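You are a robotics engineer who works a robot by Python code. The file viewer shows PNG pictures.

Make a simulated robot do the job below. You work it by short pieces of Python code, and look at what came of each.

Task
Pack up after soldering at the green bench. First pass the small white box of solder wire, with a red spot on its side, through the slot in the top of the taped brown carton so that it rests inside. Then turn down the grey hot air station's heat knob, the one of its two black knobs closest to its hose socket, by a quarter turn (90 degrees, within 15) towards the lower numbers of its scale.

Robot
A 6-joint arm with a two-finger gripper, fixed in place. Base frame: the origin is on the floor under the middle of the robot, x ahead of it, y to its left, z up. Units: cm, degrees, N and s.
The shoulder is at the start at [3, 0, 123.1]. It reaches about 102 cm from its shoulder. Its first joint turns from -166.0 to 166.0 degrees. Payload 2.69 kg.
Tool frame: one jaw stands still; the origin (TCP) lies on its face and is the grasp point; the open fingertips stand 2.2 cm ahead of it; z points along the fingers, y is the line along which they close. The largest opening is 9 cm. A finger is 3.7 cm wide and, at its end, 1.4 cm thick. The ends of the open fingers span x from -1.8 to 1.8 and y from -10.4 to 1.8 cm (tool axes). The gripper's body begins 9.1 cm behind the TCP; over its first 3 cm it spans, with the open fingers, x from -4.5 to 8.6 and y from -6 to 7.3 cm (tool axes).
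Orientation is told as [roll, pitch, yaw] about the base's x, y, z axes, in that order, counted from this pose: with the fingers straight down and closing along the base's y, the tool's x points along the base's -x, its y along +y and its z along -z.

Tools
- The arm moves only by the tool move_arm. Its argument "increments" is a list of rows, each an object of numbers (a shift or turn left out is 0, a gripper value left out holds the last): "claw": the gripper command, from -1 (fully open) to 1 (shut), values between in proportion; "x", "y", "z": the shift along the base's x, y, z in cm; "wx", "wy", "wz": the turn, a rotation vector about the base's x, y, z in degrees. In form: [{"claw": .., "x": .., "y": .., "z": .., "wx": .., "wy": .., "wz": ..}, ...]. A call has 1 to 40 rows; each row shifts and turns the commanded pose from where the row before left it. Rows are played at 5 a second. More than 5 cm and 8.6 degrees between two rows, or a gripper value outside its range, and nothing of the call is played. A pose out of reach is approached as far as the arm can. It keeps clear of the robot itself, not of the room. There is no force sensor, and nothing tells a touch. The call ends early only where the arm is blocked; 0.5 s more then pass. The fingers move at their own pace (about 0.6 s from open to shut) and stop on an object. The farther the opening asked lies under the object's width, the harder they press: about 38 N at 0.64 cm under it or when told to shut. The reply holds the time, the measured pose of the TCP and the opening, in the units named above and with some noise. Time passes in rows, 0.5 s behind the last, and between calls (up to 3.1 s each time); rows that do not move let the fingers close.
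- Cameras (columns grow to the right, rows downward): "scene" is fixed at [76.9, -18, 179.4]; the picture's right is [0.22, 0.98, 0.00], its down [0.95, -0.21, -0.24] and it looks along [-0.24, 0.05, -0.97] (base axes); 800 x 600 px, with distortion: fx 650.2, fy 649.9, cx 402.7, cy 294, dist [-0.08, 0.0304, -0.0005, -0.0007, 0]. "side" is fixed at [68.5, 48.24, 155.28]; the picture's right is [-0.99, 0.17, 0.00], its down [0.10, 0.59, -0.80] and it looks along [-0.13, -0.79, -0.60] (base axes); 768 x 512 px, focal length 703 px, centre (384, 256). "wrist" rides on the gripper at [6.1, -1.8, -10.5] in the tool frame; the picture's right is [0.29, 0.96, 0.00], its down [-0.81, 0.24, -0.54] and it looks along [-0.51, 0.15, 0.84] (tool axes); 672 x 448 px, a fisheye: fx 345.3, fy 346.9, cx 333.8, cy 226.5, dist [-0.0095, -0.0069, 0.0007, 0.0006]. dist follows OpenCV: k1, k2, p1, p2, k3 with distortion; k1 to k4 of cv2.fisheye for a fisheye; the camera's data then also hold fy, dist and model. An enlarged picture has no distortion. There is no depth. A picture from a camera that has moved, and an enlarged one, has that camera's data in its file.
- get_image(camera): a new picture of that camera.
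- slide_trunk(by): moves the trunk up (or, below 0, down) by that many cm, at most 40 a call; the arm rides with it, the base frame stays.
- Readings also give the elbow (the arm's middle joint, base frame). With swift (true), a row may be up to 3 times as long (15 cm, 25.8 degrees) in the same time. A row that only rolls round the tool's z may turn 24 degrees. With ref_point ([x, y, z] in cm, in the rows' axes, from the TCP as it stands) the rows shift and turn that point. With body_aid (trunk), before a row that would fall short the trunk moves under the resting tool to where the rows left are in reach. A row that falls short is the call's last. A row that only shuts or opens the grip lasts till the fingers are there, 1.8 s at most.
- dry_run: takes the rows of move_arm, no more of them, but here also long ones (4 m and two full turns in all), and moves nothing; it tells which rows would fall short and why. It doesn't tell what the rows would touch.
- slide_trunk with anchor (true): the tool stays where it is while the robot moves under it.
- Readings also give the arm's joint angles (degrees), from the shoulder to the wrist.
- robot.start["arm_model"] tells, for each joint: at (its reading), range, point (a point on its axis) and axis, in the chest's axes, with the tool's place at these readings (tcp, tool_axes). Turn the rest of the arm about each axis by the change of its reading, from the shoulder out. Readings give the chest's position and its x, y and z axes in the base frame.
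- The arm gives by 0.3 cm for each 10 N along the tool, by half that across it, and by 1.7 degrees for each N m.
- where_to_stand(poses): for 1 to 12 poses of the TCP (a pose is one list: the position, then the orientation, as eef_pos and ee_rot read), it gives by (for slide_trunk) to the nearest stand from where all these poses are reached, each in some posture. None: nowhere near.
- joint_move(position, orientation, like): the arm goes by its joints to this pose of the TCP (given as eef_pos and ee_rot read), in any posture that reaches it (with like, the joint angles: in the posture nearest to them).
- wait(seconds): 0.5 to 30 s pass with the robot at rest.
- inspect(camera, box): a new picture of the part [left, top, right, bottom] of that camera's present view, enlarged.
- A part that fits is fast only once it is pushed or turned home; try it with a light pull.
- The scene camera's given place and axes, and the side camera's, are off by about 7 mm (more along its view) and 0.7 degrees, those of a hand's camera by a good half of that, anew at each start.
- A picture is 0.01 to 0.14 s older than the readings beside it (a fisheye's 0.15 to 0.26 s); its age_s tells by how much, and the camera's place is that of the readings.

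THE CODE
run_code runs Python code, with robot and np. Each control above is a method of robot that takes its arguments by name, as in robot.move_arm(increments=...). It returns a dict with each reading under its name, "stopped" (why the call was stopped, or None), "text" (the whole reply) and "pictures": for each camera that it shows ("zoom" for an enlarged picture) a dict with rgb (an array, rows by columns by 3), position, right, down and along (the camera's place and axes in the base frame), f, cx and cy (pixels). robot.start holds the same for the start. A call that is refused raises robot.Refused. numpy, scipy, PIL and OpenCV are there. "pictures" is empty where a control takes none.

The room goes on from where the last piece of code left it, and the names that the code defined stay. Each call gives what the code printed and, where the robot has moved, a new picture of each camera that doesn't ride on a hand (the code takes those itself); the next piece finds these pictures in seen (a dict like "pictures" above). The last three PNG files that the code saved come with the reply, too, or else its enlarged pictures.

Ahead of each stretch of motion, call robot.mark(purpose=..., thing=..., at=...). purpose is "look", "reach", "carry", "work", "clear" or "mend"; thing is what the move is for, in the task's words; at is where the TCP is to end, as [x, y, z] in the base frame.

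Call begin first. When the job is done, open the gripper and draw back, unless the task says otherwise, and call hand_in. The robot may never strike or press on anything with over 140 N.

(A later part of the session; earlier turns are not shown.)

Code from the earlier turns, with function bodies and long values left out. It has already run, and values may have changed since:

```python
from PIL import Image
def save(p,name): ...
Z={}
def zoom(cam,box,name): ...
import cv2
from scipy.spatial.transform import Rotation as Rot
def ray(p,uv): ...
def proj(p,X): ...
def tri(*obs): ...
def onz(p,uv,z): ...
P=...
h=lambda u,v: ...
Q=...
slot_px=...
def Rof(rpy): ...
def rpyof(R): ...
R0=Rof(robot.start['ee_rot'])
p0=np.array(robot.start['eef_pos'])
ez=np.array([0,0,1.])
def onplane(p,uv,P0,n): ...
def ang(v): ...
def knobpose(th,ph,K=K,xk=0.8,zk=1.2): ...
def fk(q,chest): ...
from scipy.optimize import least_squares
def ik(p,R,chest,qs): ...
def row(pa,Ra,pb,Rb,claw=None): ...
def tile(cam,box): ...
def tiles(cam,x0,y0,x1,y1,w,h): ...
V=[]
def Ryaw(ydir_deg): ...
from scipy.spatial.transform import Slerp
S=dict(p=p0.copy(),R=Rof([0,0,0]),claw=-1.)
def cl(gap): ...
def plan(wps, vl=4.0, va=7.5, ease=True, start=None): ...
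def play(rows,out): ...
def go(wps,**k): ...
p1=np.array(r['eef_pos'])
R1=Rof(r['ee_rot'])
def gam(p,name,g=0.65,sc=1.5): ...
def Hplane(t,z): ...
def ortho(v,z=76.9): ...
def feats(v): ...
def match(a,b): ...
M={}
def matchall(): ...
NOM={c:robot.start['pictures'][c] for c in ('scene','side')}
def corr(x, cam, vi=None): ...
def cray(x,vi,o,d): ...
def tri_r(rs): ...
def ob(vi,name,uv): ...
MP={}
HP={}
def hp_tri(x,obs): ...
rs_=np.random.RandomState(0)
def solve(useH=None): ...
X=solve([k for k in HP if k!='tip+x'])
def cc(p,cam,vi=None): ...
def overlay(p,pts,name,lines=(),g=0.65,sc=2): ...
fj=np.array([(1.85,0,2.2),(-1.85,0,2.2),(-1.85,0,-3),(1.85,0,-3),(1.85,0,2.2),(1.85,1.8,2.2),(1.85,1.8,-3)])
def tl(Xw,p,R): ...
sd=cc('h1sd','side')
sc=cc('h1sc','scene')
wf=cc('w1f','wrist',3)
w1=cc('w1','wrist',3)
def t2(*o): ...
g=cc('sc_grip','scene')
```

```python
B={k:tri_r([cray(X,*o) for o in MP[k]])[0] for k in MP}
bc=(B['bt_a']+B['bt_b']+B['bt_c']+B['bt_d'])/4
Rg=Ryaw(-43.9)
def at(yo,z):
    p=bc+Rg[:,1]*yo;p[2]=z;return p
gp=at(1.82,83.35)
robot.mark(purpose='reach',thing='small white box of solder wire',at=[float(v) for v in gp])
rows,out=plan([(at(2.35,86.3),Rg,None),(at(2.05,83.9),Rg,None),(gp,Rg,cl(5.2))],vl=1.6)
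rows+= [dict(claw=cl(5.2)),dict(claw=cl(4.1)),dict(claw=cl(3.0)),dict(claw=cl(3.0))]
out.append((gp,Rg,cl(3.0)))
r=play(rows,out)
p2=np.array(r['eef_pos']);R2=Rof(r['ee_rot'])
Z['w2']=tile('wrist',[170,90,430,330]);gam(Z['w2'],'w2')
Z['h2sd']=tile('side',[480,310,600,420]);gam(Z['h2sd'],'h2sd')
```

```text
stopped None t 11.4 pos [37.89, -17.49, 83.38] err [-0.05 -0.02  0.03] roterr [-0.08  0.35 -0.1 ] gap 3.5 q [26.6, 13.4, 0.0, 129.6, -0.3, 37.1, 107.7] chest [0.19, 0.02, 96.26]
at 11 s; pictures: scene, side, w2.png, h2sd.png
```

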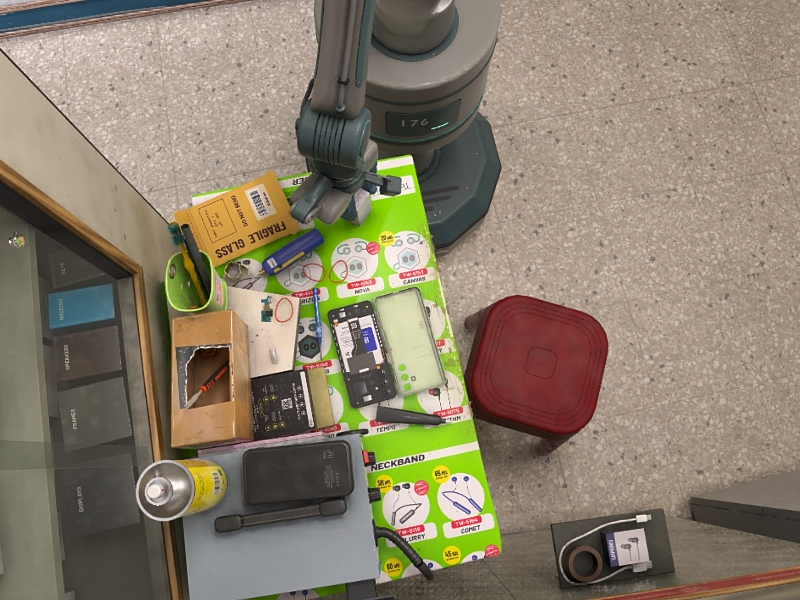

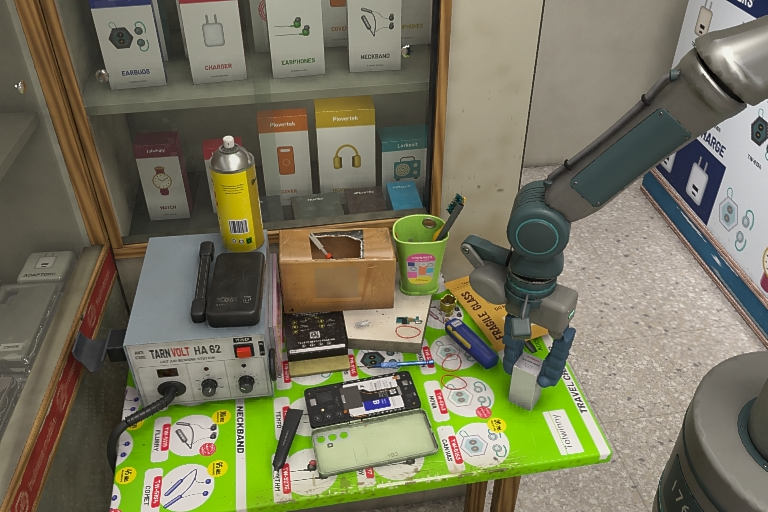

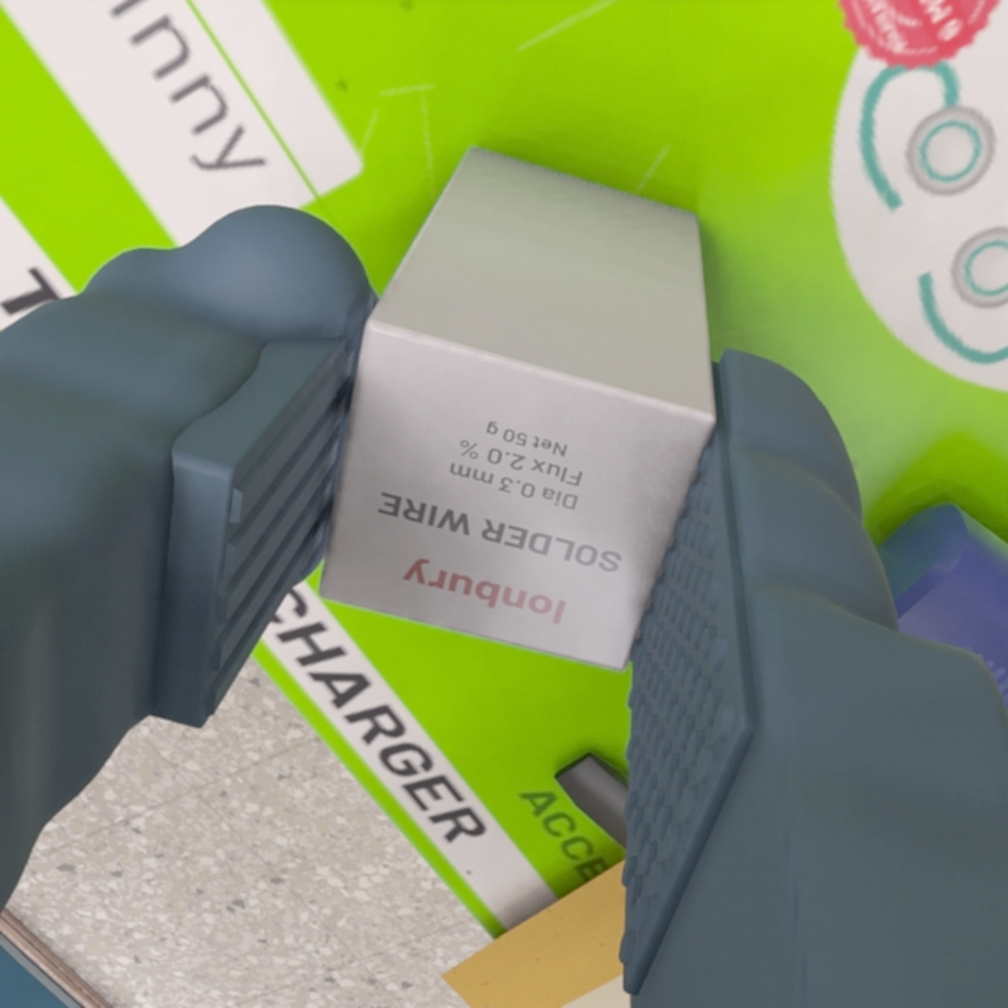

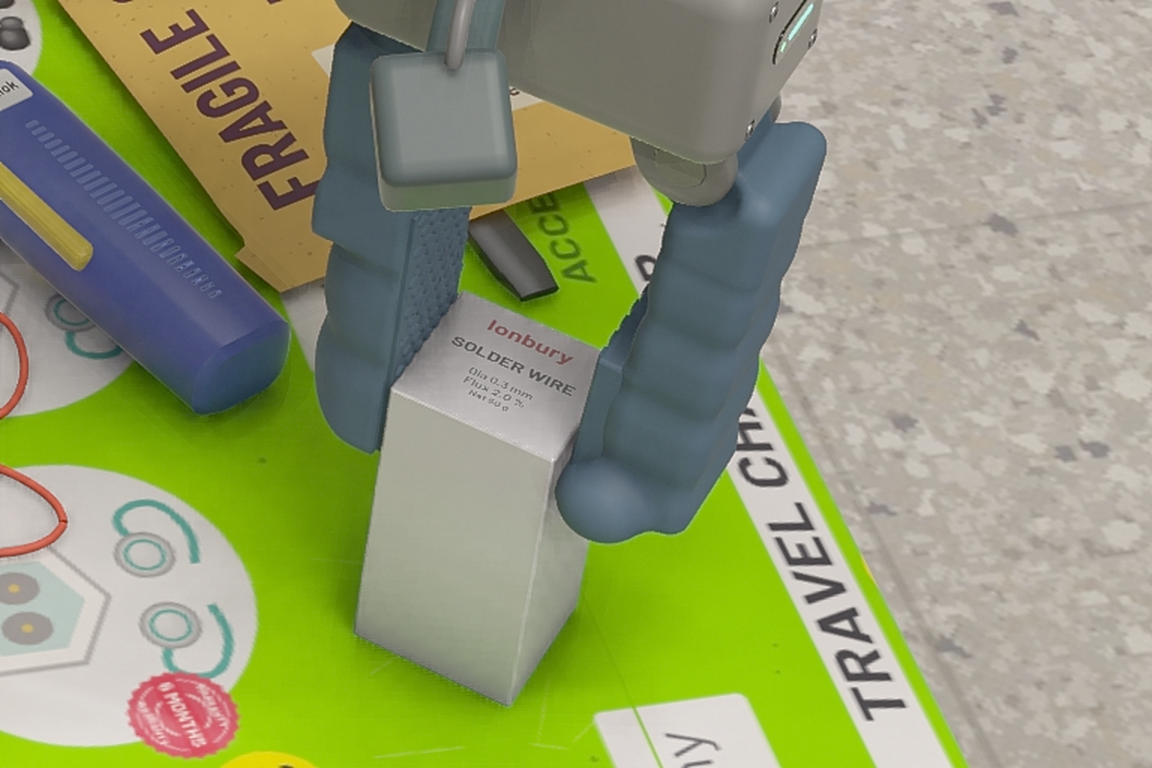

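```python
w2=cc('w2','wrist',R2);s2=cc('h2sd','side')
g15=lambda u,v:((u+.5)/1.5-.5,(v+.5)/1.5-.5)
for nm,a,b in [('c',(714,416),(391,388)),('d',(368,321),(553,459)),('b',(624,669),(461,292)),('cb',(697,214),(355,634)),('db',(471,147),(511,708))]:
    Xw,e=tri((w2,g15(*a)),(s2,g15(*b)));print(nm,tl(Xw,p2,R2),np.abs(e).max().round(2))
C={k:tri((cc(v[0][0],'scene'),v[0][1]),(cc(v[1][0],'side'),v[1][1]))[0] for k,v in P.items()}
U=C['ct_far_front']-C['ct_near_front']+C['ct_far_back']-C['ct_near_back'];U[2]=0;U/=np.linalg.norm(U);Vv=np.array([-U[1],U[0],0])
Rc=np.stack([U,Vv,ez],1);F=B['s5'].copy();print('U',U,np.degrees(np.arctan2(U[1],U[0])),F)
uvw=lambda Xw:(np.array(Xw)-F)@Rc
for k in C:
    if k.startswith(('ct','cb')):print(k,uvw(C[k]))
ss=cc('sc_slot','scene')
slotc=np.array([uvw(onz(ss,h(*q),88.6)) for q in slot_px]);print(slotc)
tipc=(B['tipA']+B['tipB'])/2;dt=B['neck']-tipc;dt/=np.linalg.norm(dt)
print('tip',uvw(tipc),'neck',uvw(B['neck']),dt@Rc)
for q in [(800,745),(930,600),(1040,485),(1146,380)]:
    oo,dd=ray(ss,h(*q));s=np.linalg.lstsq(np.stack([dt,-dd],1),oo-B['neck'],rcond=None)[0]
    print(s[0].round(2),uvw(B['neck']+dt*s[0]),uvw(oo+dd*s[1]))
scn=cc(NOM['scene'],'scene');sdn=cc(NOM['side'],'side')
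for nm,a,b in [('can top',(157,490),(228,138)),('brush',(174,226),(460,196)),('pen',(184,227),(459,208)),('cup rim',(181,253),(443,216))]:
    Xw,e=tri((scn,a),(sdn,b));print(nm,Xw,uvw(Xw),np.abs(e).max().round(2))
```

```text
c [ 1.94 -0.14 -0.16] 0.06
d [ 1.83 -3.62 -0.01] 0.08
b [-1.58 -0.07  0.15] 0.06
cb [ 1.91 -0.11  7.26] 0.08
db [ 1.83 -3.64  7.41] 0.1
U [ 0.99 -0.13  0.  ] -7.748936784804945 [ 64.91 -38.68  88.58]
ct_near_front [-12.95   0.45   0.05]
ct_near_back [-12.28  -8.23  -0.14]
ct_far_back [ 5.75 -8.18 -0.07]
ct_far_front [5.07 0.41 0.08]
cb_near_front [-12.71   0.5  -10.18]
cb_far_front [  5.08   0.97 -10.23]
[[ 0.75 -5.96  0.02]
 [-1.99 -6.07  0.02]
 [-3.46 -5.97  0.02]
 [-4.86 -6.03  0.02]
 [-5.52 -5.99  0.02]
 [-6.46 -5.31  0.02]
 [-6.74 -4.99  0.02]
 [-7.37 -4.89  0.02]
 [-7.7  -4.11  0.02]
 [-7.59 -3.12  0.02]
 [-7.68 -2.48  0.02]
 [-7.54 -1.13  0.02]
 [-7.65 -0.08  0.02]
 [-3.24 -0.09  0.02]
 [ 0.    0.01  0.02]]
tip [ 0.57 -6.14  0.45] neck [-2.03 -4.72 -2.71] [-0.6   0.33 -0.73]
0.73 [-2.47 -4.48 -3.25] [-2.44 -4.45 -3.26]
3.38 [-4.06 -3.61 -5.18] [-4.09 -3.64 -5.17]
5.64 [-5.42 -2.87 -6.82] [-5.46 -2.91 -6.81]
7.84 [-6.74 -2.15 -8.43] [-6.76 -2.17 -8.42]
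can top [ 75.17 -43.16 108.31] [10.77 -3.05 19.74] 0.04
brush [ 41.02 -41.08  96.06] [-23.35  -5.6    7.49] 0.04
pen [ 41.09 -40.14  94.56] [-23.41  -4.65   5.98] 0.19
cup rim [ 43.47 -41.69  92.14] [-20.83  -5.87   3.56] 0.1
at 11 s; pictures: none, as the robot has not moved
```

```python
tipc_=uvw(tipc);dtc=dt@Rc;neckc=uvw(B['neck'])
ts=np.arange(-4.05,9.2,0.15);toolP=neckc+ts[:,None]*dtc;toolR=np.where(ts<0,np.where(ts<-1.3,0.45,0.22),np.where(ts<1.5,0.62,0.69))
BX=np.array([[-1.62,1.74],[-3.56,-0.02],[0.05,7.35]])
def sdbox(Q_,b=None):
    b=BX if b is None else b
    c=b.mean(1);e=(b[:,1]-b[:,0])/2;d=np.abs(Q_-c)-e
    return np.linalg.norm(np.maximum(d,0),axis=1)+np.minimum(d.max(1),0)
def Rins(al,be,ps):
    Rb=np.stack([[0,1,0],[1,0,0],[0,0,-1.]],1)
    return Rot.from_euler('z',ps,degrees=True).as_matrix()@Rot.from_euler('x',be,degrees=True).as_matrix()@Rot.from_euler('y',-al,degrees=True).as_matrix()@Rb
def dens(poly,z):
    o=[]
    for a,b in zip(poly,np.roll(poly,-1,0)):
        for t in np.linspace(0,1,int(np.linalg.norm(b-a)/0.1)+2):o.append([*(a+(b-a)*t),z])
    return np.array(o)
poly=slotc[:,:2].copy();edge=np.vstack([dens(poly,0),dens(poly,-0.2)])
farE=edge[edge[:,0]>-0.15];frontE=edge[edge[:,1]>-0.12]
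def corners(b=None):
    b=BX if b is None else b
    return np.array([[x,y,z] for x in b[0] for y in b[1] for z in b[2]])
def ctool(p,R):return (sdbox((toolP-p)@R)-toolR).min()
def place(al,be,ps,mf=0.3,mfr=0.25,hz=0.35):
    R=Rins(al,be,ps)
    fingers=np.array([[x,y,z] for x in(-1.85,1.85) for y,z in((0,2.2),(0.9,1.9),(1.5,1.0))])
    pz=hz-(fingers@R.T)[:,2].min()
    def f(x):
        p=np.array([x[0],x[1],pz]);m1=9;m2=9
        for s in(0,1.5,3,4.5):
            cs=p-R[:,2]*s+corners()@R.T
            # cross-section of box edges with slot plane
            q=[a+(b-a)*((z-a[2])/(b[2]-a[2])) for a,b in zip(cs[::2],cs[1::2]) for z in(0,-0.2)]
            q=np.array(q);m1=min(m1,(-0.125*q[:,1]*0.5-q[:,0]).min());m2=min(m2,(-0.08-q[:,1]).min())
        return [m1-mf,m2-mfr]
    x=least_squares(f,[-1,-2]).x;p=np.array([x[0],x[1],pz])
    return p,R
for al in(0,10,15,20,25,30):
  for be in(0,4):
    for ps in(-4,0,4):
        p,R=place(al,be,ps);cs=p+corners()@R.T;fall=cs[:,2].min()+9.9
        ci=min(ctool(p-R[:,2]*s,R) for s in np.arange(0,6,.25));cf=min(ctool(p-ez*s,R) for s in np.linspace(0,fall,15))
        ball=p+R@np.array([1.3,-4.5,1.1]);cb=np.linalg.norm(edge-ball,axis=1).min()-1
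        print(al,be,ps,p,'held %.2f fall %.2f drop %.1f wall %.2f ball %.2f'%(ci,cf,fall,0.25-cs[:,1].max(),cb))
```

```text
0 0 -4 [-0.37 -2.31  2.55] held -0.61 fall -0.70 drop 5.1 wall 0.58 ball 0.58
0 0 0 [-0.26 -2.07  2.55] held -0.60 fall -0.64 drop 5.1 wall 0.58 ball 0.60
0 0 4 [-0.16 -2.06  2.55] held -0.73 fall -0.73 drop 5.1 wall 0.58 ball 0.76
0 4 -4 [-0.38 -2.52  2.67] held -0.32 fall -0.72 drop 5.1 wall 0.28 ball 0.83
0 4 0 [-0.26 -2.28  2.67] held -0.31 fall -0.67 drop 5.1 wall 0.28 ball 0.86
0 4 4 [-0.15 -2.27  2.67] held -0.48 fall -0.75 drop 5.1 wall 0.28 ball 1.01
10 0 -4 [-0.84 -2.29  2.52] held -0.45 fall -0.70 drop 4.6 wall 0.56 ball -0.11
10 0 0 [-0.74 -2.07  2.52] held -0.33 fall -0.65 drop 4.6 wall 0.58 ball -0.05
10 0 4 [-0.64 -2.1   2.52] held -0.41 fall -0.73 drop 4.6 wall 0.52 ball 0.21
10 4 -4 [-0.9  -2.48  2.64] held -0.19 fall -0.73 drop 4.6 wall 0.30 ball 0.11
10 4 0 [-0.78 -2.27  2.64] held -0.09 fall -0.65 drop 4.6 wall 0.24 ball 0.16
10 4 4 [-0.65 -2.3   2.64] held -0.19 fall -0.76 drop 4.6 wall 0.23 ball 0.40
15 0 -4 [-1.08 -2.28  2.48] held -0.35 fall -0.71 drop 4.4 wall 0.55 ball -0.34
15 0 0 [-0.98 -2.07  2.48] held -0.21 fall -0.65 drop 4.4 wall 0.58 ball -0.27
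15 0 4 [-0.88 -2.11  2.48] held -0.27 fall -0.73 drop 4.4 wall 0.50 ball 0.05
15 4 -4 [-1.16 -2.47  2.6 ] held -0.12 fall -0.72 drop 4.4 wall 0.32 ball -0.20
15 4 0 [-1.04 -2.27  2.6 ] held 0.01 fall -0.65 drop 4.4 wall 0.22 ball -0.13
15 4 4 [-0.91 -2.32  2.6 ] held -0.09 fall -0.77 drop 4.4 wall 0.21 ball 0.17
20 0 -4 [-1.31 -2.27  2.42] held -0.28 fall -0.71 drop 4.2 wall 0.55 ball -0.38
20 0 0 [-1.21 -2.07  2.42] held -0.11 fall -0.65 drop 4.2 wall 0.58 ball -0.31
20 0 4 [-1.11 -2.13  2.42] held -0.13 fall -0.76 drop 4.2 wall 0.47 ball 0.02
20 4 -4 [-1.42 -2.45  2.54] held -0.06 fall -0.71 drop 4.2 wall 0.35 ball -0.37
20 4 0 [-1.3  -2.27  2.54] held 0.08 fall -0.66 drop 4.2 wall 0.21 ball -0.29
20 4 4 [-1.17 -2.33  2.54] held 0.02 fall -0.78 drop 4.2 wall 0.20 ball 0.05
25 0 -4 [-1.54 -2.26  2.34] held -0.19 fall -0.73 drop 4.1 wall 0.55 ball -0.27
25 0 0 [-1.44 -2.07  2.34] held 0.02 fall -0.65 drop 4.1 wall 0.58 ball -0.23
25 0 4 [-1.34 -2.15  2.34] held -0.06 fall -0.79 drop 4.1 wall 0.45 ball 0.08
25 4 -4 [-1.68 -2.44  2.47] held -0.01 fall -0.71 drop 4.1 wall 0.38 ball -0.38
25 4 0 [-1.56 -2.26  2.47] held 0.15 fall -0.65 drop 4.1 wall 0.21 ball -0.31
25 4 4 [-1.42 -2.35  2.47] held 0.11 fall -0.77 drop 4.1 wall 0.18 ball 0.03
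30 0 -4 [-1.77 -2.26  2.26] held -0.11 fall -0.74 drop 4.0 wall 0.56 ball -0.01
30 0 0 [-1.67 -2.07  2.26] held 0.08 fall -0.67 drop 4.0 wall 0.58 ball 0.01
30 0 4 [-1.57 -2.16  2.26] held -0.00 fall -0.79 drop 4.0 wall 0.42 ball 0.26
30 4 -4 [-1.93 -2.43  2.38] held 0.04 fall -0.72 drop 4.0 wall 0.42 ball -0.21
30 4 0 [-1.82 -2.25  2.38] held 0.23 fall -0.67 drop 4.0 wall 0.20 ball -0.16
30 4 4 [-1.68 -2.36  2.38] held 0.15 fall -0.82 drop 4.0 wall 0.18 ball 0.12
at 11 s; pictures: none, as the robot has not moved
```

```python
Xw,e=tri((w2,g15(272,305)),(s2,g15(603,497)));print('ball',tl(Xw,p2,R2),e[0],100/1.5/w2['f']*np.linalg.norm(Xw-w2['position']),47/1.5/s2['f']*np.linalg.norm(Xw-s2['position']))
V.append(dict(cam='wrist',t=tiles('wrist',130,0,672,420,180,140),p=p2,R=R2))
pc,Rcf=place(20,3,1,mf=0.22,mfr=0.2,hz=0.8)
Rf=Rc@Rcf;pf=F+Rc@pc
hov=pf-Rf[:,2]*6.9
print(pf,hov,(hov+corners()@Rf.T)[:,2].min())
def mixR(Ra,Rb,t):return Slerp([0,1],Rot.from_matrix([Ra,Rb]))(t).as_matrix()
wps=[(gp+[0.3,-0.2,4],Rg,None),(np.array([43,-21.5,94.5]),mixR(Rg,Rf,0.3),None),(np.array([50.5,-29,99.3]),mixR(Rg,Rf,0.68),None),(np.array([57.5,-37,99.6]),mixR(Rg,Rf,0.95),None),(hov,Rf,None)]
rows,out=plan(wps,vl=3.4,va=6)
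print(len(rows),robot.dry_run(increments=rows)['text'])
for p_,R_,c_ in out:print(p_,(p_+corners()@R_.T)[:,2].min().round(1))
robot.mark(purpose='carry',thing='small white box of solder wire',at=[float(v) for v in pf])
r=play(rows,out)
p3=np.array(r['eef_pos']);R3=Rof(r['ee_rot'])
Z['w3']=tile('wrist',[170,60,470,340]);gam(Z['w3'],'w3',sc=2)
Z['h3sd']=tile('side',[280,170,410,270]);gam(Z['h3sd'],'h3sd',sc=2)
Z['h3sc']=tile('scene',[120,270,320,470]);gam(Z['h3sc'],'h3sc',sc=2)
```

```text
ball [ 1.41 -4.66  0.81] [-0.02 -0.    0.01] 1.1072804092433852 0.9709370915197227
[ 63.29 -40.69  91.54] [ 60.91 -40.75  98.01] 89.81552400673826
14 every row is in reach
[ 38.05 -17.55  84.82] 77.5
[ 38.28 -17.71  87.41] 80.1
[ 39.94 -19.04  89.91] 82.4
[ 41.6  -20.38  92.4 ] 84.8
[ 43.34 -21.84  94.72] 87.0
[ 45.45 -23.95  96.07] 88.2
[ 47.56 -26.06  97.42] 89.5
[ 49.68 -28.18  98.77] 90.7
[ 51.82 -30.51  99.36] 91.3
[ 53.98 -32.97  99.45] 91.3
[ 56.14 -35.44  99.54] 91.4
[ 58.27 -37.85  99.24] 91.1
[ 59.96 -39.71  98.45] 90.3
[ 60.91 -40.75  98.01] 89.8
stopped None t 14.7 pos [60.83, -40.58, 98.03] err [-0.08  0.17  0.02] roterr [-0.01 -0.1  -0.26] gap 3.5 q [39.5, 35.4, 0.0, 70.6, 15.4, 59.0, 51.7] chest [0.33, -0.35, 96.32]
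at 15 s; pictures: scene, side, w3.png, h3sd.png, h3sc.png
```

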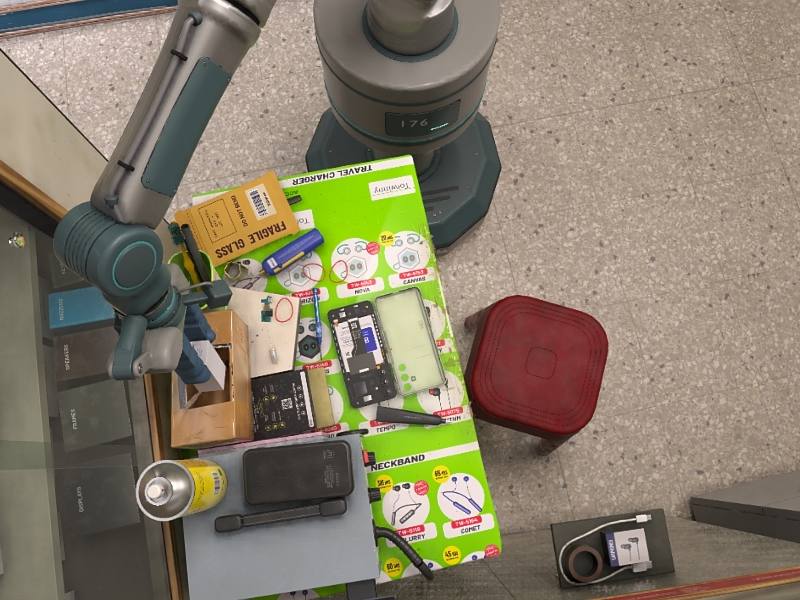

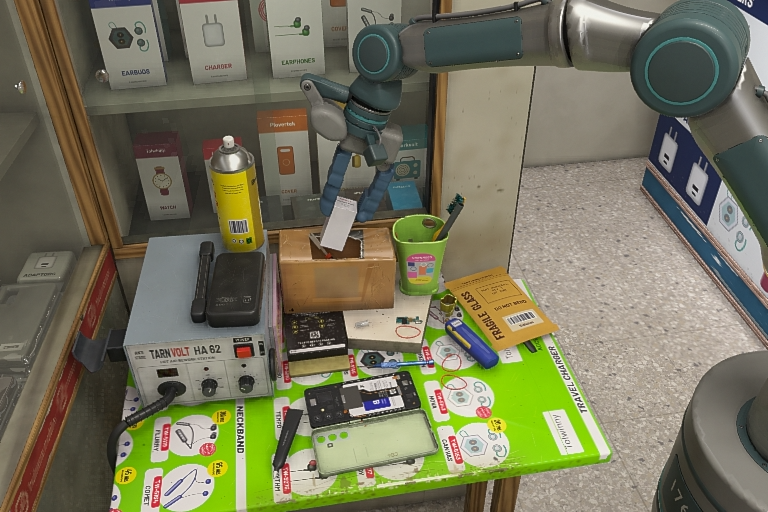

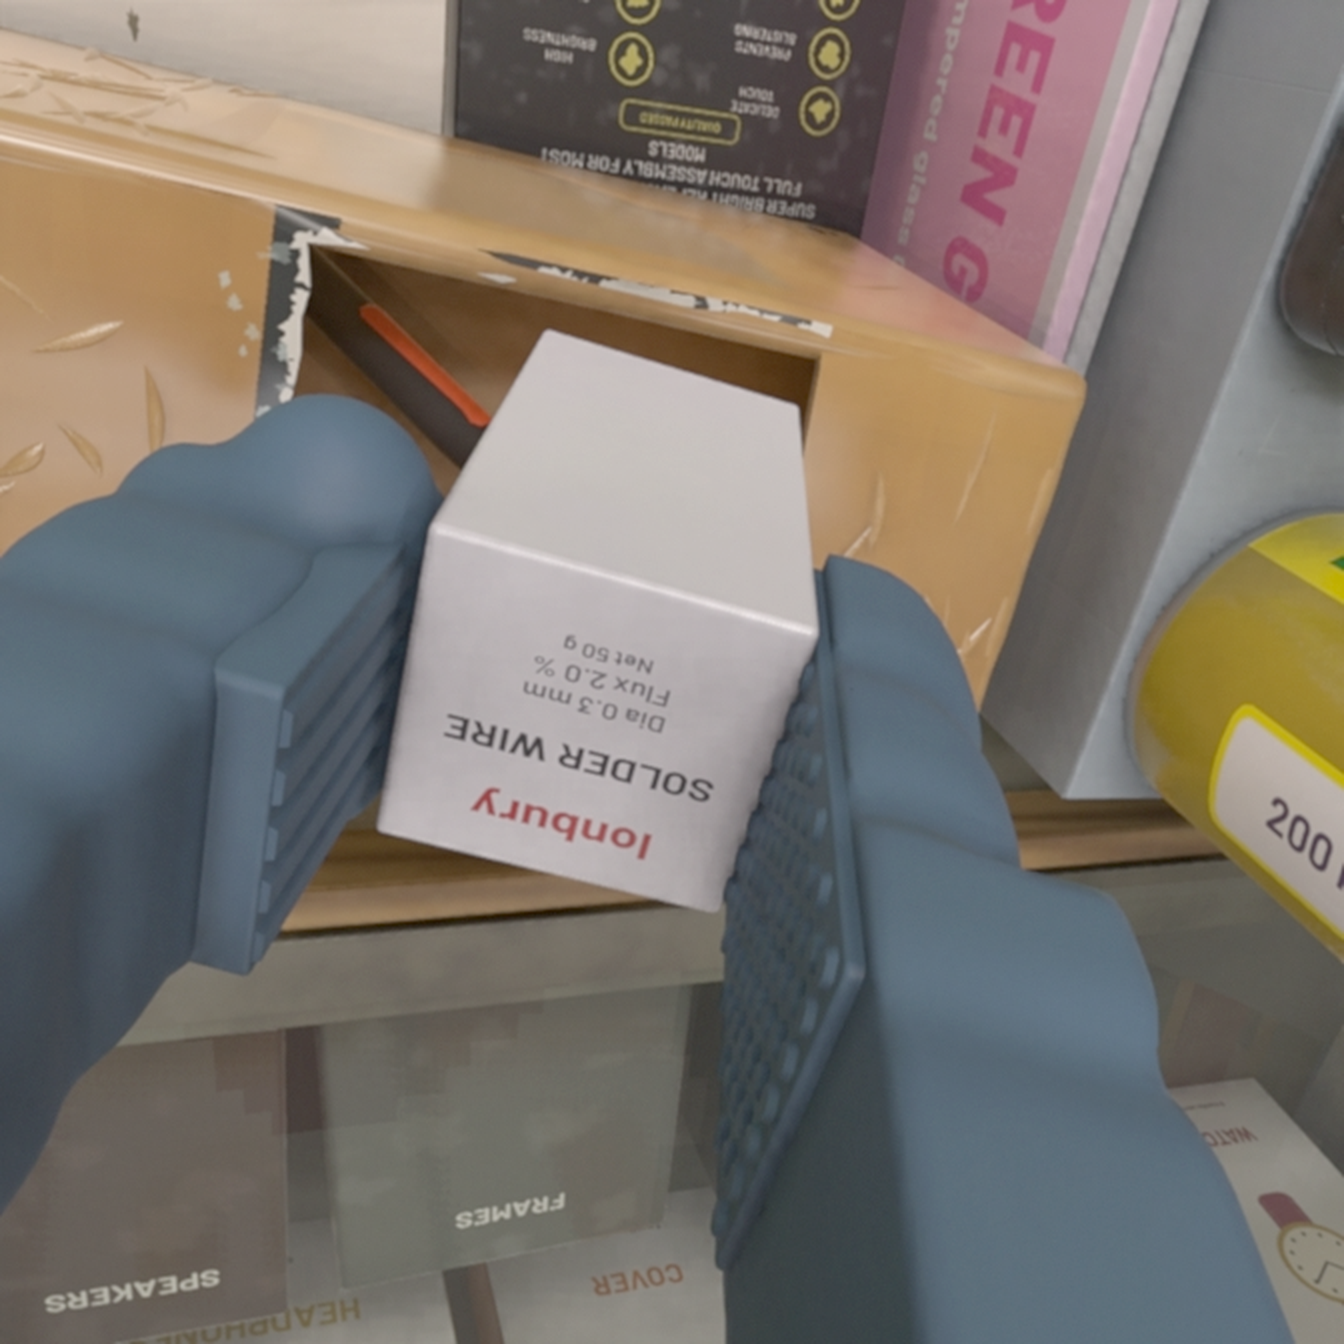

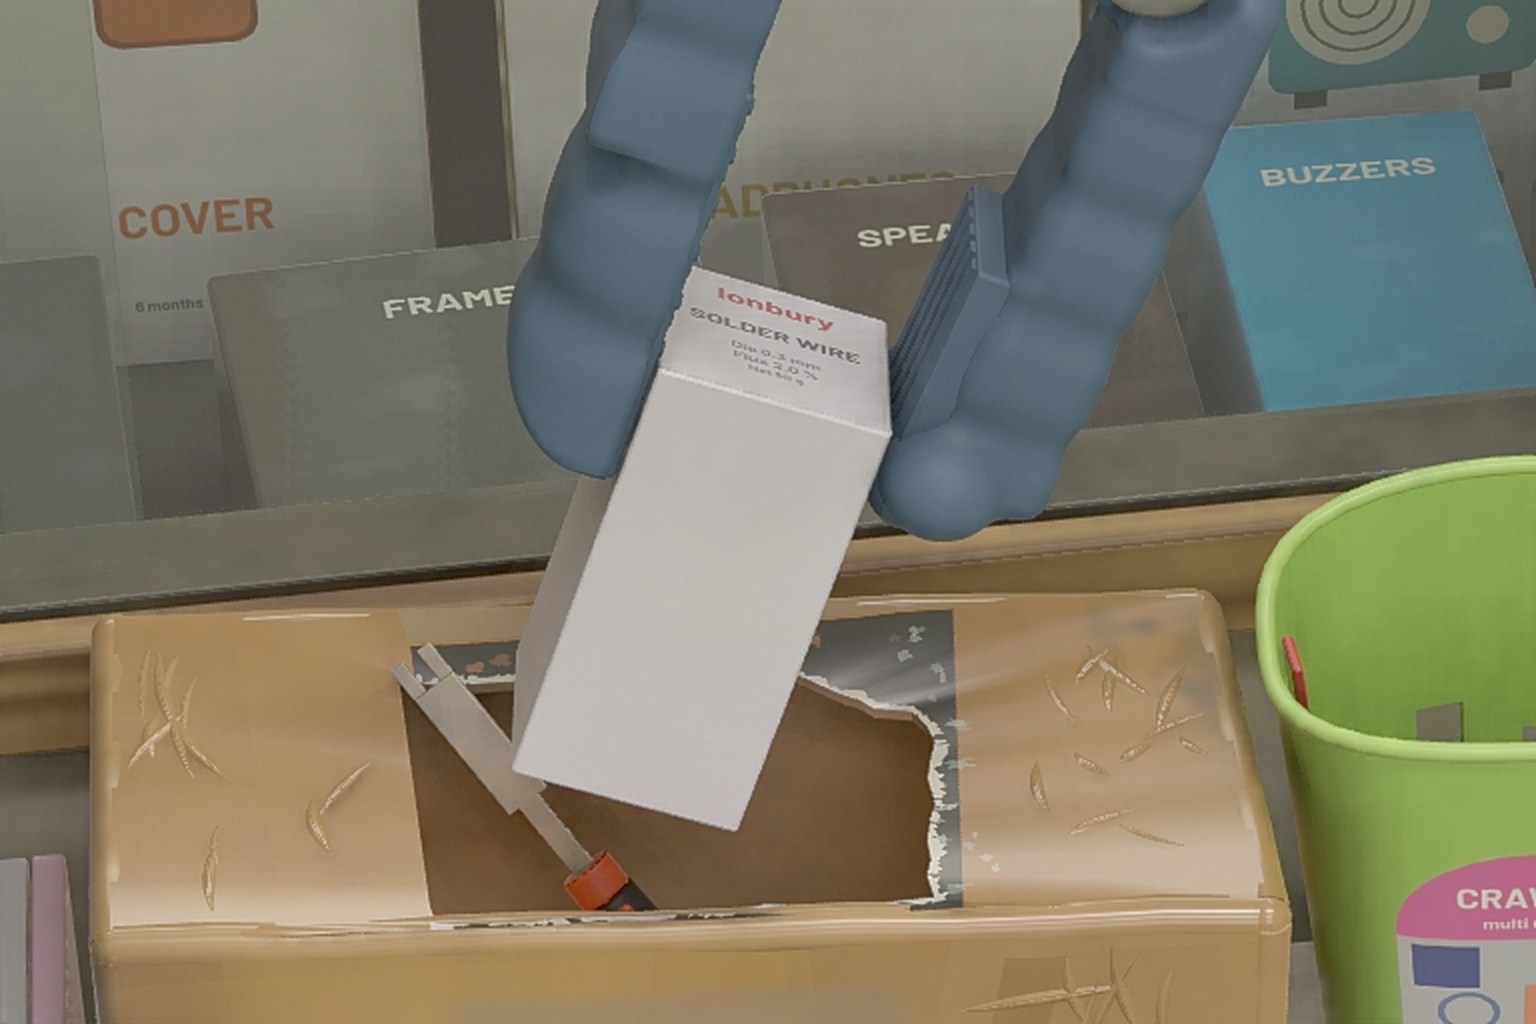

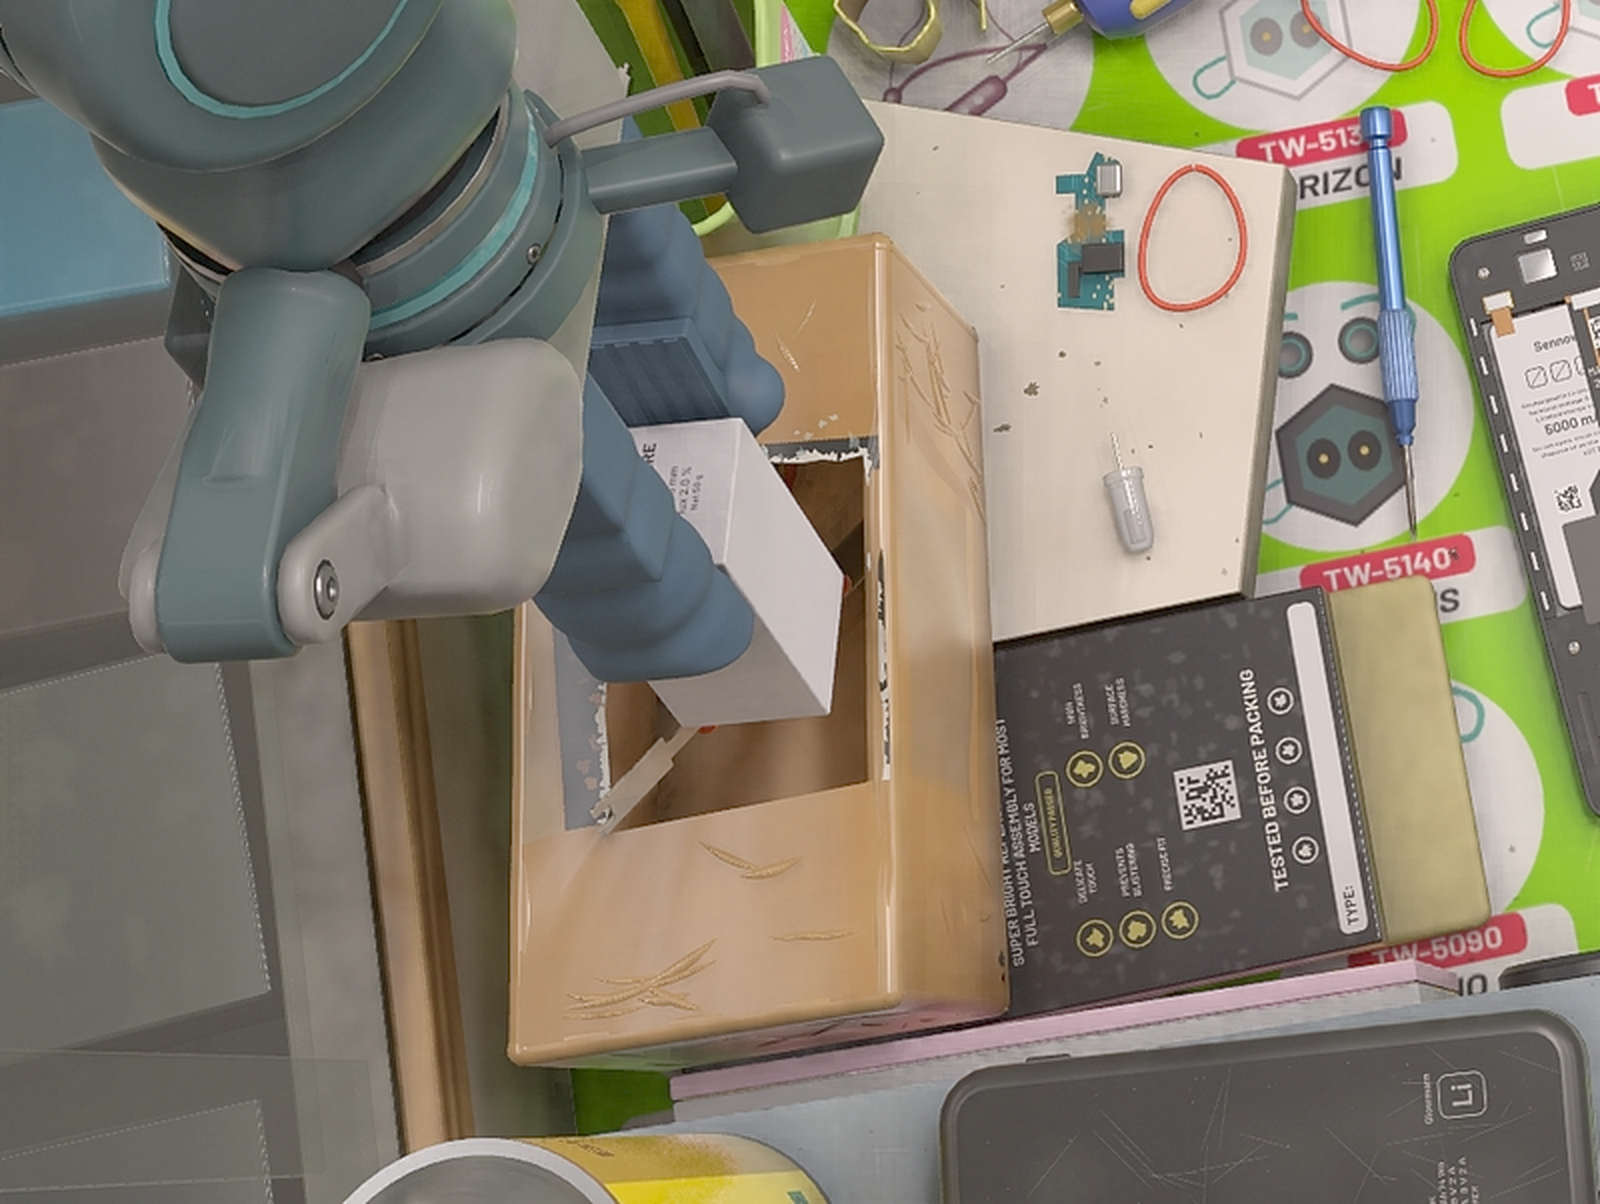

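```python
V.append(dict(cam='wrist',t=tiles('wrist',0,0,672,280,180,140),p=p3,R=R3))
for v in V:
    if 'kp' not in v:feats(v)
matchall()
v3=len(V)-1
MP['s5'].append(ob(v3,'w3',h(819,358)));MP['s4'].append(ob(v3,'w3',h(311,245)))
HP['bolt']+=[ob(0,'h3sc',h(326,589))+(p3,R3)]
HP['ring']+=[ob(0,'h3sc',h(533,253))+(p3,R3)]
HP['bx_cb']=[ob(0,'h3sc',h(829,714))+(p3,R3),ob(1,'h3sd',h(513,770))+(p3,R3),ob(v3,'w3',h(799,405))+(p3,R3),ob(1,'h2sd',g15(355,634))+(p2,R2)]
HP['bx_db']=[ob(0,'h3sc',h(843,573))+(p3,R3),ob(1,'h3sd',h(738,831))+(p3,R3),ob(v3,'w3',h(547,329))+(p3,R3),ob(1,'h2sd',g15(511,708))+(p2,R2)]
HP['bx_c']=[ob(0,'h3sc',h(725,566))+(p3,R3),ob(1,'h3sd',h(659,368))+(p3,R3),ob(v3,'w3',h(817,633))+(p3,R3)]
HP['bx_d']=[ob(0,'h3sc',h(741,418))+(p3,R3),ob(1,'h3sd',h(891,433))+(p3,R3),ob(v3,'w3',h(432,526))+(p3,R3)]
HP['bx_a']=[ob(1,'h3sd',h(886,323))+(p3,R3),ob(v3,'w3',h(378,829))+(p3,R3)]
HP['bx_bb']=[ob(0,'h3sc',h(683,727))+(p3,R3),ob(1,'h3sd',h(517,648))+(p3,R3)]
X=solve([k for k in HP if k not in('tip+x','bx_bb')])
for k,obs in HP.items():
    a,e=hp_tri(X,obs);print(k,a,np.abs(e).max().round(2))
B={k:tri_r([cray(X,*o) for o in MP[k]])[0] for k in MP}
F=B['s5'].copy();print(F,uvw(B['s4']))
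for k in('bx_cb','bx_db','bx_c','bx_d','bx_bb'):
    a,e=tri_r([cray(X,*o[:3]) for o in HP[k][:2]]);print(k,'carton frame',uvw(a),'tool',tl(a,p3,R3))
print('model',uvw(p3+corners()@R3.T))
```

```text
0 4 510 [-0.06  0.81  0.  ] [ 28.33 -39.34  76.9 ] [64.33 -6.41 76.9 ]
0 5 293 [1.53 0.88 0.  ] [ 30.38 -42.49  76.9 ] [ 69.5  -30.61  76.9 ]
1 4 592 [-0.02  0.76  0.  ] [ 28.3  -47.01  76.9 ] [62.29 -6.23 76.9 ]
1 5 194 [ 0.47 -0.32  0.  ] [ 40.78 -36.52  76.9 ] [93.33 -7.53 76.9 ]
2 4 248 [-0.51 -1.53  0.  ] [ 29.07 -35.83  76.9 ] [62.21 -4.45 76.9 ]
2 5 87 [ 0.37 -2.55  0.  ] [ 44.62 -27.85  76.9 ] [93.23 -4.94 76.9 ]
3 4 715 [0.09 0.24 0.  ] [ 28.76 -45.47  76.9 ] [64.93 -6.17 76.9 ]
3 5 216 [-0.36  1.11  0.  ] [ 56.31 -39.7   76.9 ] [ 70.99 -20.52  76.9 ]
4 5 86 [ 0.89 -0.77  0.  ] [ 47.08 -27.69  76.9 ] [ 58.28 -17.85  76.9 ]
cost 4144.117246675105 3725
scene [-1.14 -1.18 -0.22  1.36 -0.13 -0.53] +- [0.11 0.14 0.2  0.07 0.04 0.14]
side [ 0.58 -0.46  1.35  0.65 -0.18 -1.27] +- [0.12 0.13 0.2  0.04 0.03 0.14]
wrist [ 0.32 -0.4  -1.73  1.07  0.24  1.23] +- [0.05 0.05 0.22 0.06 0.06 0.15]
table 77.94778147010803 0.23564477718364293
[[ 0.11 -0.03 -0.2   0.98 -0.27 -0.08]
 [ 0.63 -0.51  0.05  1.46  1.32 -0.01]
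 [-0.34  0.31  0.15 -0.34 -0.32  0.08]
 [-0.32  0.1  -0.08  0.17 -0.43 -0.06]]
bolt [  1.35   8.24 -17.6 ] 0.09
scr_a [  1.52  -6.54 -14.3 ] 0.01
scr_b [  1.51  -6.53 -11.45] 0.0
scr_c [ -1.43  -6.61 -14.32] 0.01
scr_d [ -1.44  -6.61 -11.44] 0.03
ring [  2.99   0.61 -15.35] 0.11
tip+x [ 1.93 -0.37  0.3 ] 0.33
bx_cb [ 1.96 -0.69  5.67] 0.14
bx_db [ 2.01 -4.21  5.69] 0.14
bx_c [ 1.94 -0.62 -1.55] 0.09
bx_d [ 2.   -4.13 -1.56] 0.09
bx_a [-1.37 -4.21 -1.47] 0.08
bx_bb [-1.17 -0.67  5.55] 0.03
[ 63.79 -38.38  90.15] [-7.53  0.04 -0.  ]
bx_cb carton frame [-1.34 -0.2   2.48] tool [ 2.08 -0.65  5.64]
bx_db carton frame [-4.65 -0.1   1.28] tool [ 2.17 -4.17  5.63]
bx_c carton frame [-3.79 -0.64  9.24] tool [ 2.03 -0.62 -1.56]
bx_d carton frame [-7.1  -0.57  8.04] tool [ 2.08 -4.15 -1.57]
bx_bb carton frame [-1.35 -3.45  2.38] tool [-1.17 -0.67  5.55]
model [[-5.94 -4.18  6.53]
 [-3.44 -3.79 -0.32]
 [-2.62 -4.2   7.74]
 [-0.12 -3.81  0.9 ]
 [-5.99 -0.82  6.7 ]
 [-3.48 -0.43 -0.14]
 [-2.66 -0.84  7.92]
 [-0.16 -0.45  1.07]]
at 15 s; pictures: 111_zoom.png, 112_zoom.png, 113_zoom.png
```

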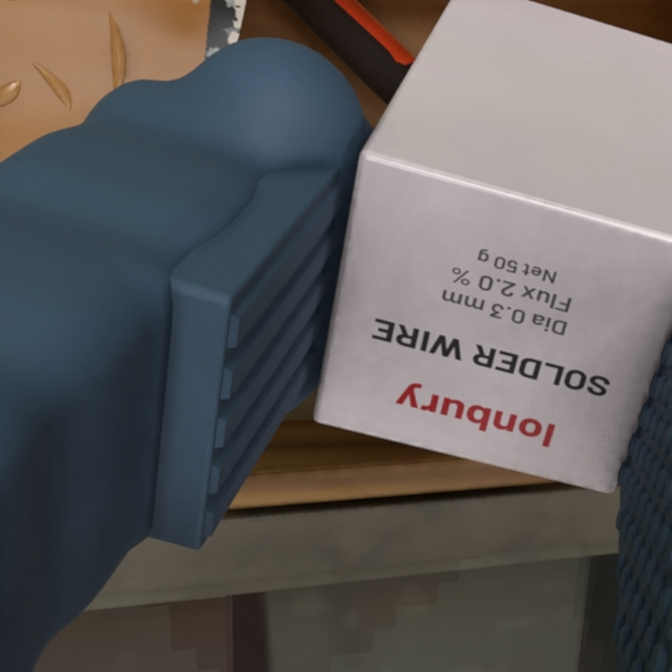

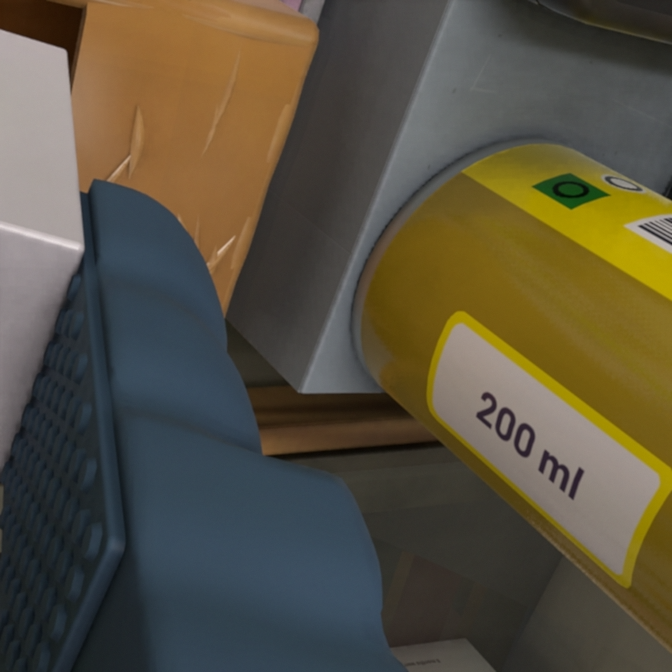

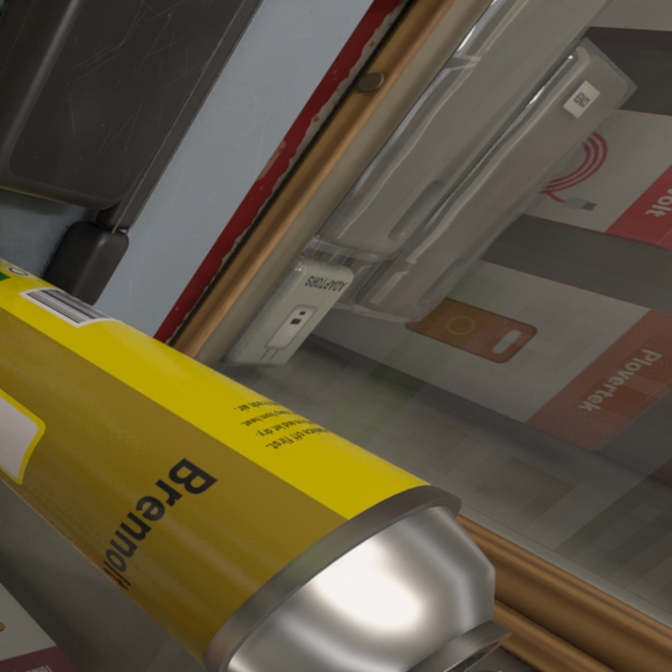

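```python
Xold=np.zeros(19);Xold[:18]=[-0.38,0.08,-0.63,0.65,-0.22,0.53,0.17,0.8,0.14,0.33,-0.18,-0.21,0.32,-0.16,-0.17,0.41,0.06,0.25];Xold[18]=-0.94
def filt(Xr,tol=0.45):
  for (i,j),m in list(M.items()):
    if m is None:continue
    Xs=[]
    for vi,A in((i,m[0]),(j,m[1])):
        o=np.array(V[vi]['t'][0]['position']);o2,d=cray(Xr,vi,o,A-o);Xs.append(o2+d*((76.9+Xr[18]-o2[2])/d[:,2])[:,None])
    e=np.linalg.norm(Xs[0]-Xs[1],axis=1);k=e<tol
    if k.mean()<0.9:print(i,j,np.median(e).round(2),k.sum(),len(k))
    M[i,j]=(m[0][k],m[1][k]) if k.mean()>0.6 else None
filt(Xold)
HP['pad0']=[ob(3,'w1b',(499,476))+(p1,R1),ob(1,'h1sd',h(718,866))+(p1,R1)];HP.pop('pad0')
X=solve([k for k in HP if k not in('tip+x','bx_bb')])
for k,obs in HP.items():
    a,e=hp_tri(X,obs);print(k,a,np.abs(e).max().round(2))
B={k:tri_r([cray(X,*o) for o in MP[k]])[0] for k in MP}
F=B['s5'].copy();print(F,uvw(B['s4']))
for k in('bx_cb','bx_db','bx_c','bx_d','bx_bb'):
    a,e=tri_r([cray(X,*o[:3]) for o in HP[k][:2]]);print(k,'carton frame',uvw(a),'tool',tl(a,p3,R3))
print('model',uvw(p3+corners()@R3.T))
```

```text
0 5 1.34 67 293
2 5 0.42 66 87
3 5 2.37 10 216
4 5 0.63 28 86
cost 146.70865742378584 3031
scene [-0.3   0.13 -0.52  0.59 -0.22  0.51] +- [0.11 0.14 0.2  0.07 0.03 0.14]
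side [ 0.25  0.81  0.22  0.3  -0.18 -0.22] +- [0.12 0.13 0.2  0.03 0.03 0.14]
wrist [ 0.24 -0.23 -0.26  0.38  0.12  0.25] +- [0.05 0.05 0.22 0.06 0.06 0.15]
table 76.03318248572039 0.2403859475799944
[[ 0.01  0.01  0.01 -0.07 -0.06 -0.06]
 [ 0.17 -0.05  0.01  0.    0.03 -0.  ]
 [-0.17 -0.03 -0.02 -0.09 -0.26  0.08]
 [-0.06  0.08 -0.01  0.01  0.19 -0.04]]
bolt [  1.49   8.97 -16.3 ] 0.07
scr_a [  1.54  -5.99 -12.96] 0.01
scr_b [  1.53  -5.98 -10.06] 0.02
scr_c [ -1.45  -6.   -12.99] 0.01
scr_d [ -1.46  -6.01 -10.06] 0.01
ring [  3.     1.22 -13.99] 0.05
tip+x [1.91 0.06 1.78] 0.08
bx_cb [ 1.71 -0.02  7.42] 0.04
bx_db [ 1.71 -3.59  7.42] 0.05
bx_c [ 1.67 -0.    0.1 ] 0.03
bx_d [ 1.68 -3.56  0.07] 0.02
bx_a [-1.65 -3.57  0.12] 0.01
bx_bb [-1.61  0.02  7.35] 0.01
[ 64.97 -38.75  88.66] [-7.64 -0.07  0.03]
bx_cb carton frame [-1.35 -0.28  2.49] tool [ 1.7  -0.02  7.42]
bx_db carton frame [-4.71 -0.24  1.27] tool [ 1.72 -3.59  7.42]
bx_c carton frame [-3.84 -0.67  9.39] tool [1.7  0.01 0.08]
bx_d carton frame [-7.2  -0.67  8.17] tool [ 1.68 -3.56  0.08]
bx_bb carton frame [-1.3  -3.59  2.4 ] tool [-1.61  0.02  7.35]
model [[-7.16 -3.97  8.02]
 [-4.66 -3.58  1.17]
 [-3.84 -3.99  9.23]
 [-1.33 -3.6   2.39]
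 [-7.21 -0.61  8.19]
 [-4.7  -0.22  1.35]
 [-3.88 -0.63  9.41]
 [-1.38 -0.24  2.56]]
at 15 s; pictures: none, as the robot has not moved
```

```python
BX=np.array([[-1.63,1.69],[-3.58,0.0],[0.08,7.42]])
tipc=(B['tipA']+B['tipB'])/2;dt=B['neck']-tipc;dt/=np.linalg.norm(dt);dtc=dt@Rc;neckc=uvw(B['neck']);toolP=neckc+ts[:,None]*dtc
sh=U*0.15-Vv*0.05
for s in(0,2,3,4,5,6,6.5,6.9):
    pc_=uvw(p3+sh+R3[:,2]*s);R_=Rc.T@R3
    ball=pc_+R_@np.array([1.35,-4.62,0.9])
    print(s,pc_,'tool %.2f edge %.2f ball %.2f fixedtip z %.2f'%(ctool(pc_,R_),sdbox((edge-pc_)@R_).min(),np.linalg.norm(edge-ball,axis=1).min()-1.05,(pc_+R_@np.array([-1.85,0,2.2]))[2]))
a=S['p']+sh+R3[:,2]*1.0;b=S['p']+sh+R3[:,2]*6.8
robot.mark(purpose='carry',thing='small white box of solder wire',at=[float(v) for v in b])
r=go([(a,S['R'],None),(b,S['R'],None)],vl=1.1)
p4=np.array(r['eef_pos']);R4=Rof(r['ee_rot'])
Z['w4']=tile('wrist',[170,60,470,340]);gam(Z['w4'],'w4',sc=1.5)
Z['h4sd']=tile('side',[280,200,410,290]);gam(Z['h4sd'],'h4sd',sc=1.5)
Z['h4sc']=tile('scene',[150,300,290,460]);gam(Z['h4sc'],'h4sc',sc=1.5)
```

```text
0 [-3.71 -2.42  9.37] tool 3.06 edge 1.29 ball 5.96 fixedtip z 7.21
2 [-3.02 -2.32  7.49] tool 1.88 edge 0.14 ball 4.11 fixedtip z 5.33
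3 [-2.68 -2.26  6.56] tool 1.28 edge 0.14 ball 3.22 fixedtip z 4.40
4 [-2.33 -2.21  5.62] tool 0.68 edge 0.14 ball 2.29 fixedtip z 3.46
5 [-1.99 -2.16  4.68] tool 0.21 edge 0.14 ball 1.36 fixedtip z 2.52
6 [-1.65 -2.1   3.74] tool 0.19 edge 0.14 ball 0.46 fixedtip z 1.58
6.5 [-1.48 -2.08  3.27] tool 0.19 edge 0.14 ball 0.03 fixedtip z 1.11
6.9 [-1.34 -2.05  2.9 ] tool 0.19 edge 0.14 ball -0.28 fixedtip z 0.74
stopped None t 16.6 pos [63.3, -40.8, 91.55] err [-0.11 -0.03 -0.09] roterr [-0.   -0.   -0.25] gap 3.5 q [38.2, 41.0, 0.0, 70.7, 16.0, 53.3, 51.4] chest [0.36, -0.36, 96.32]
at 17 s; pictures: scene, side, w4.png, h4sd.png, h4sc.png
```

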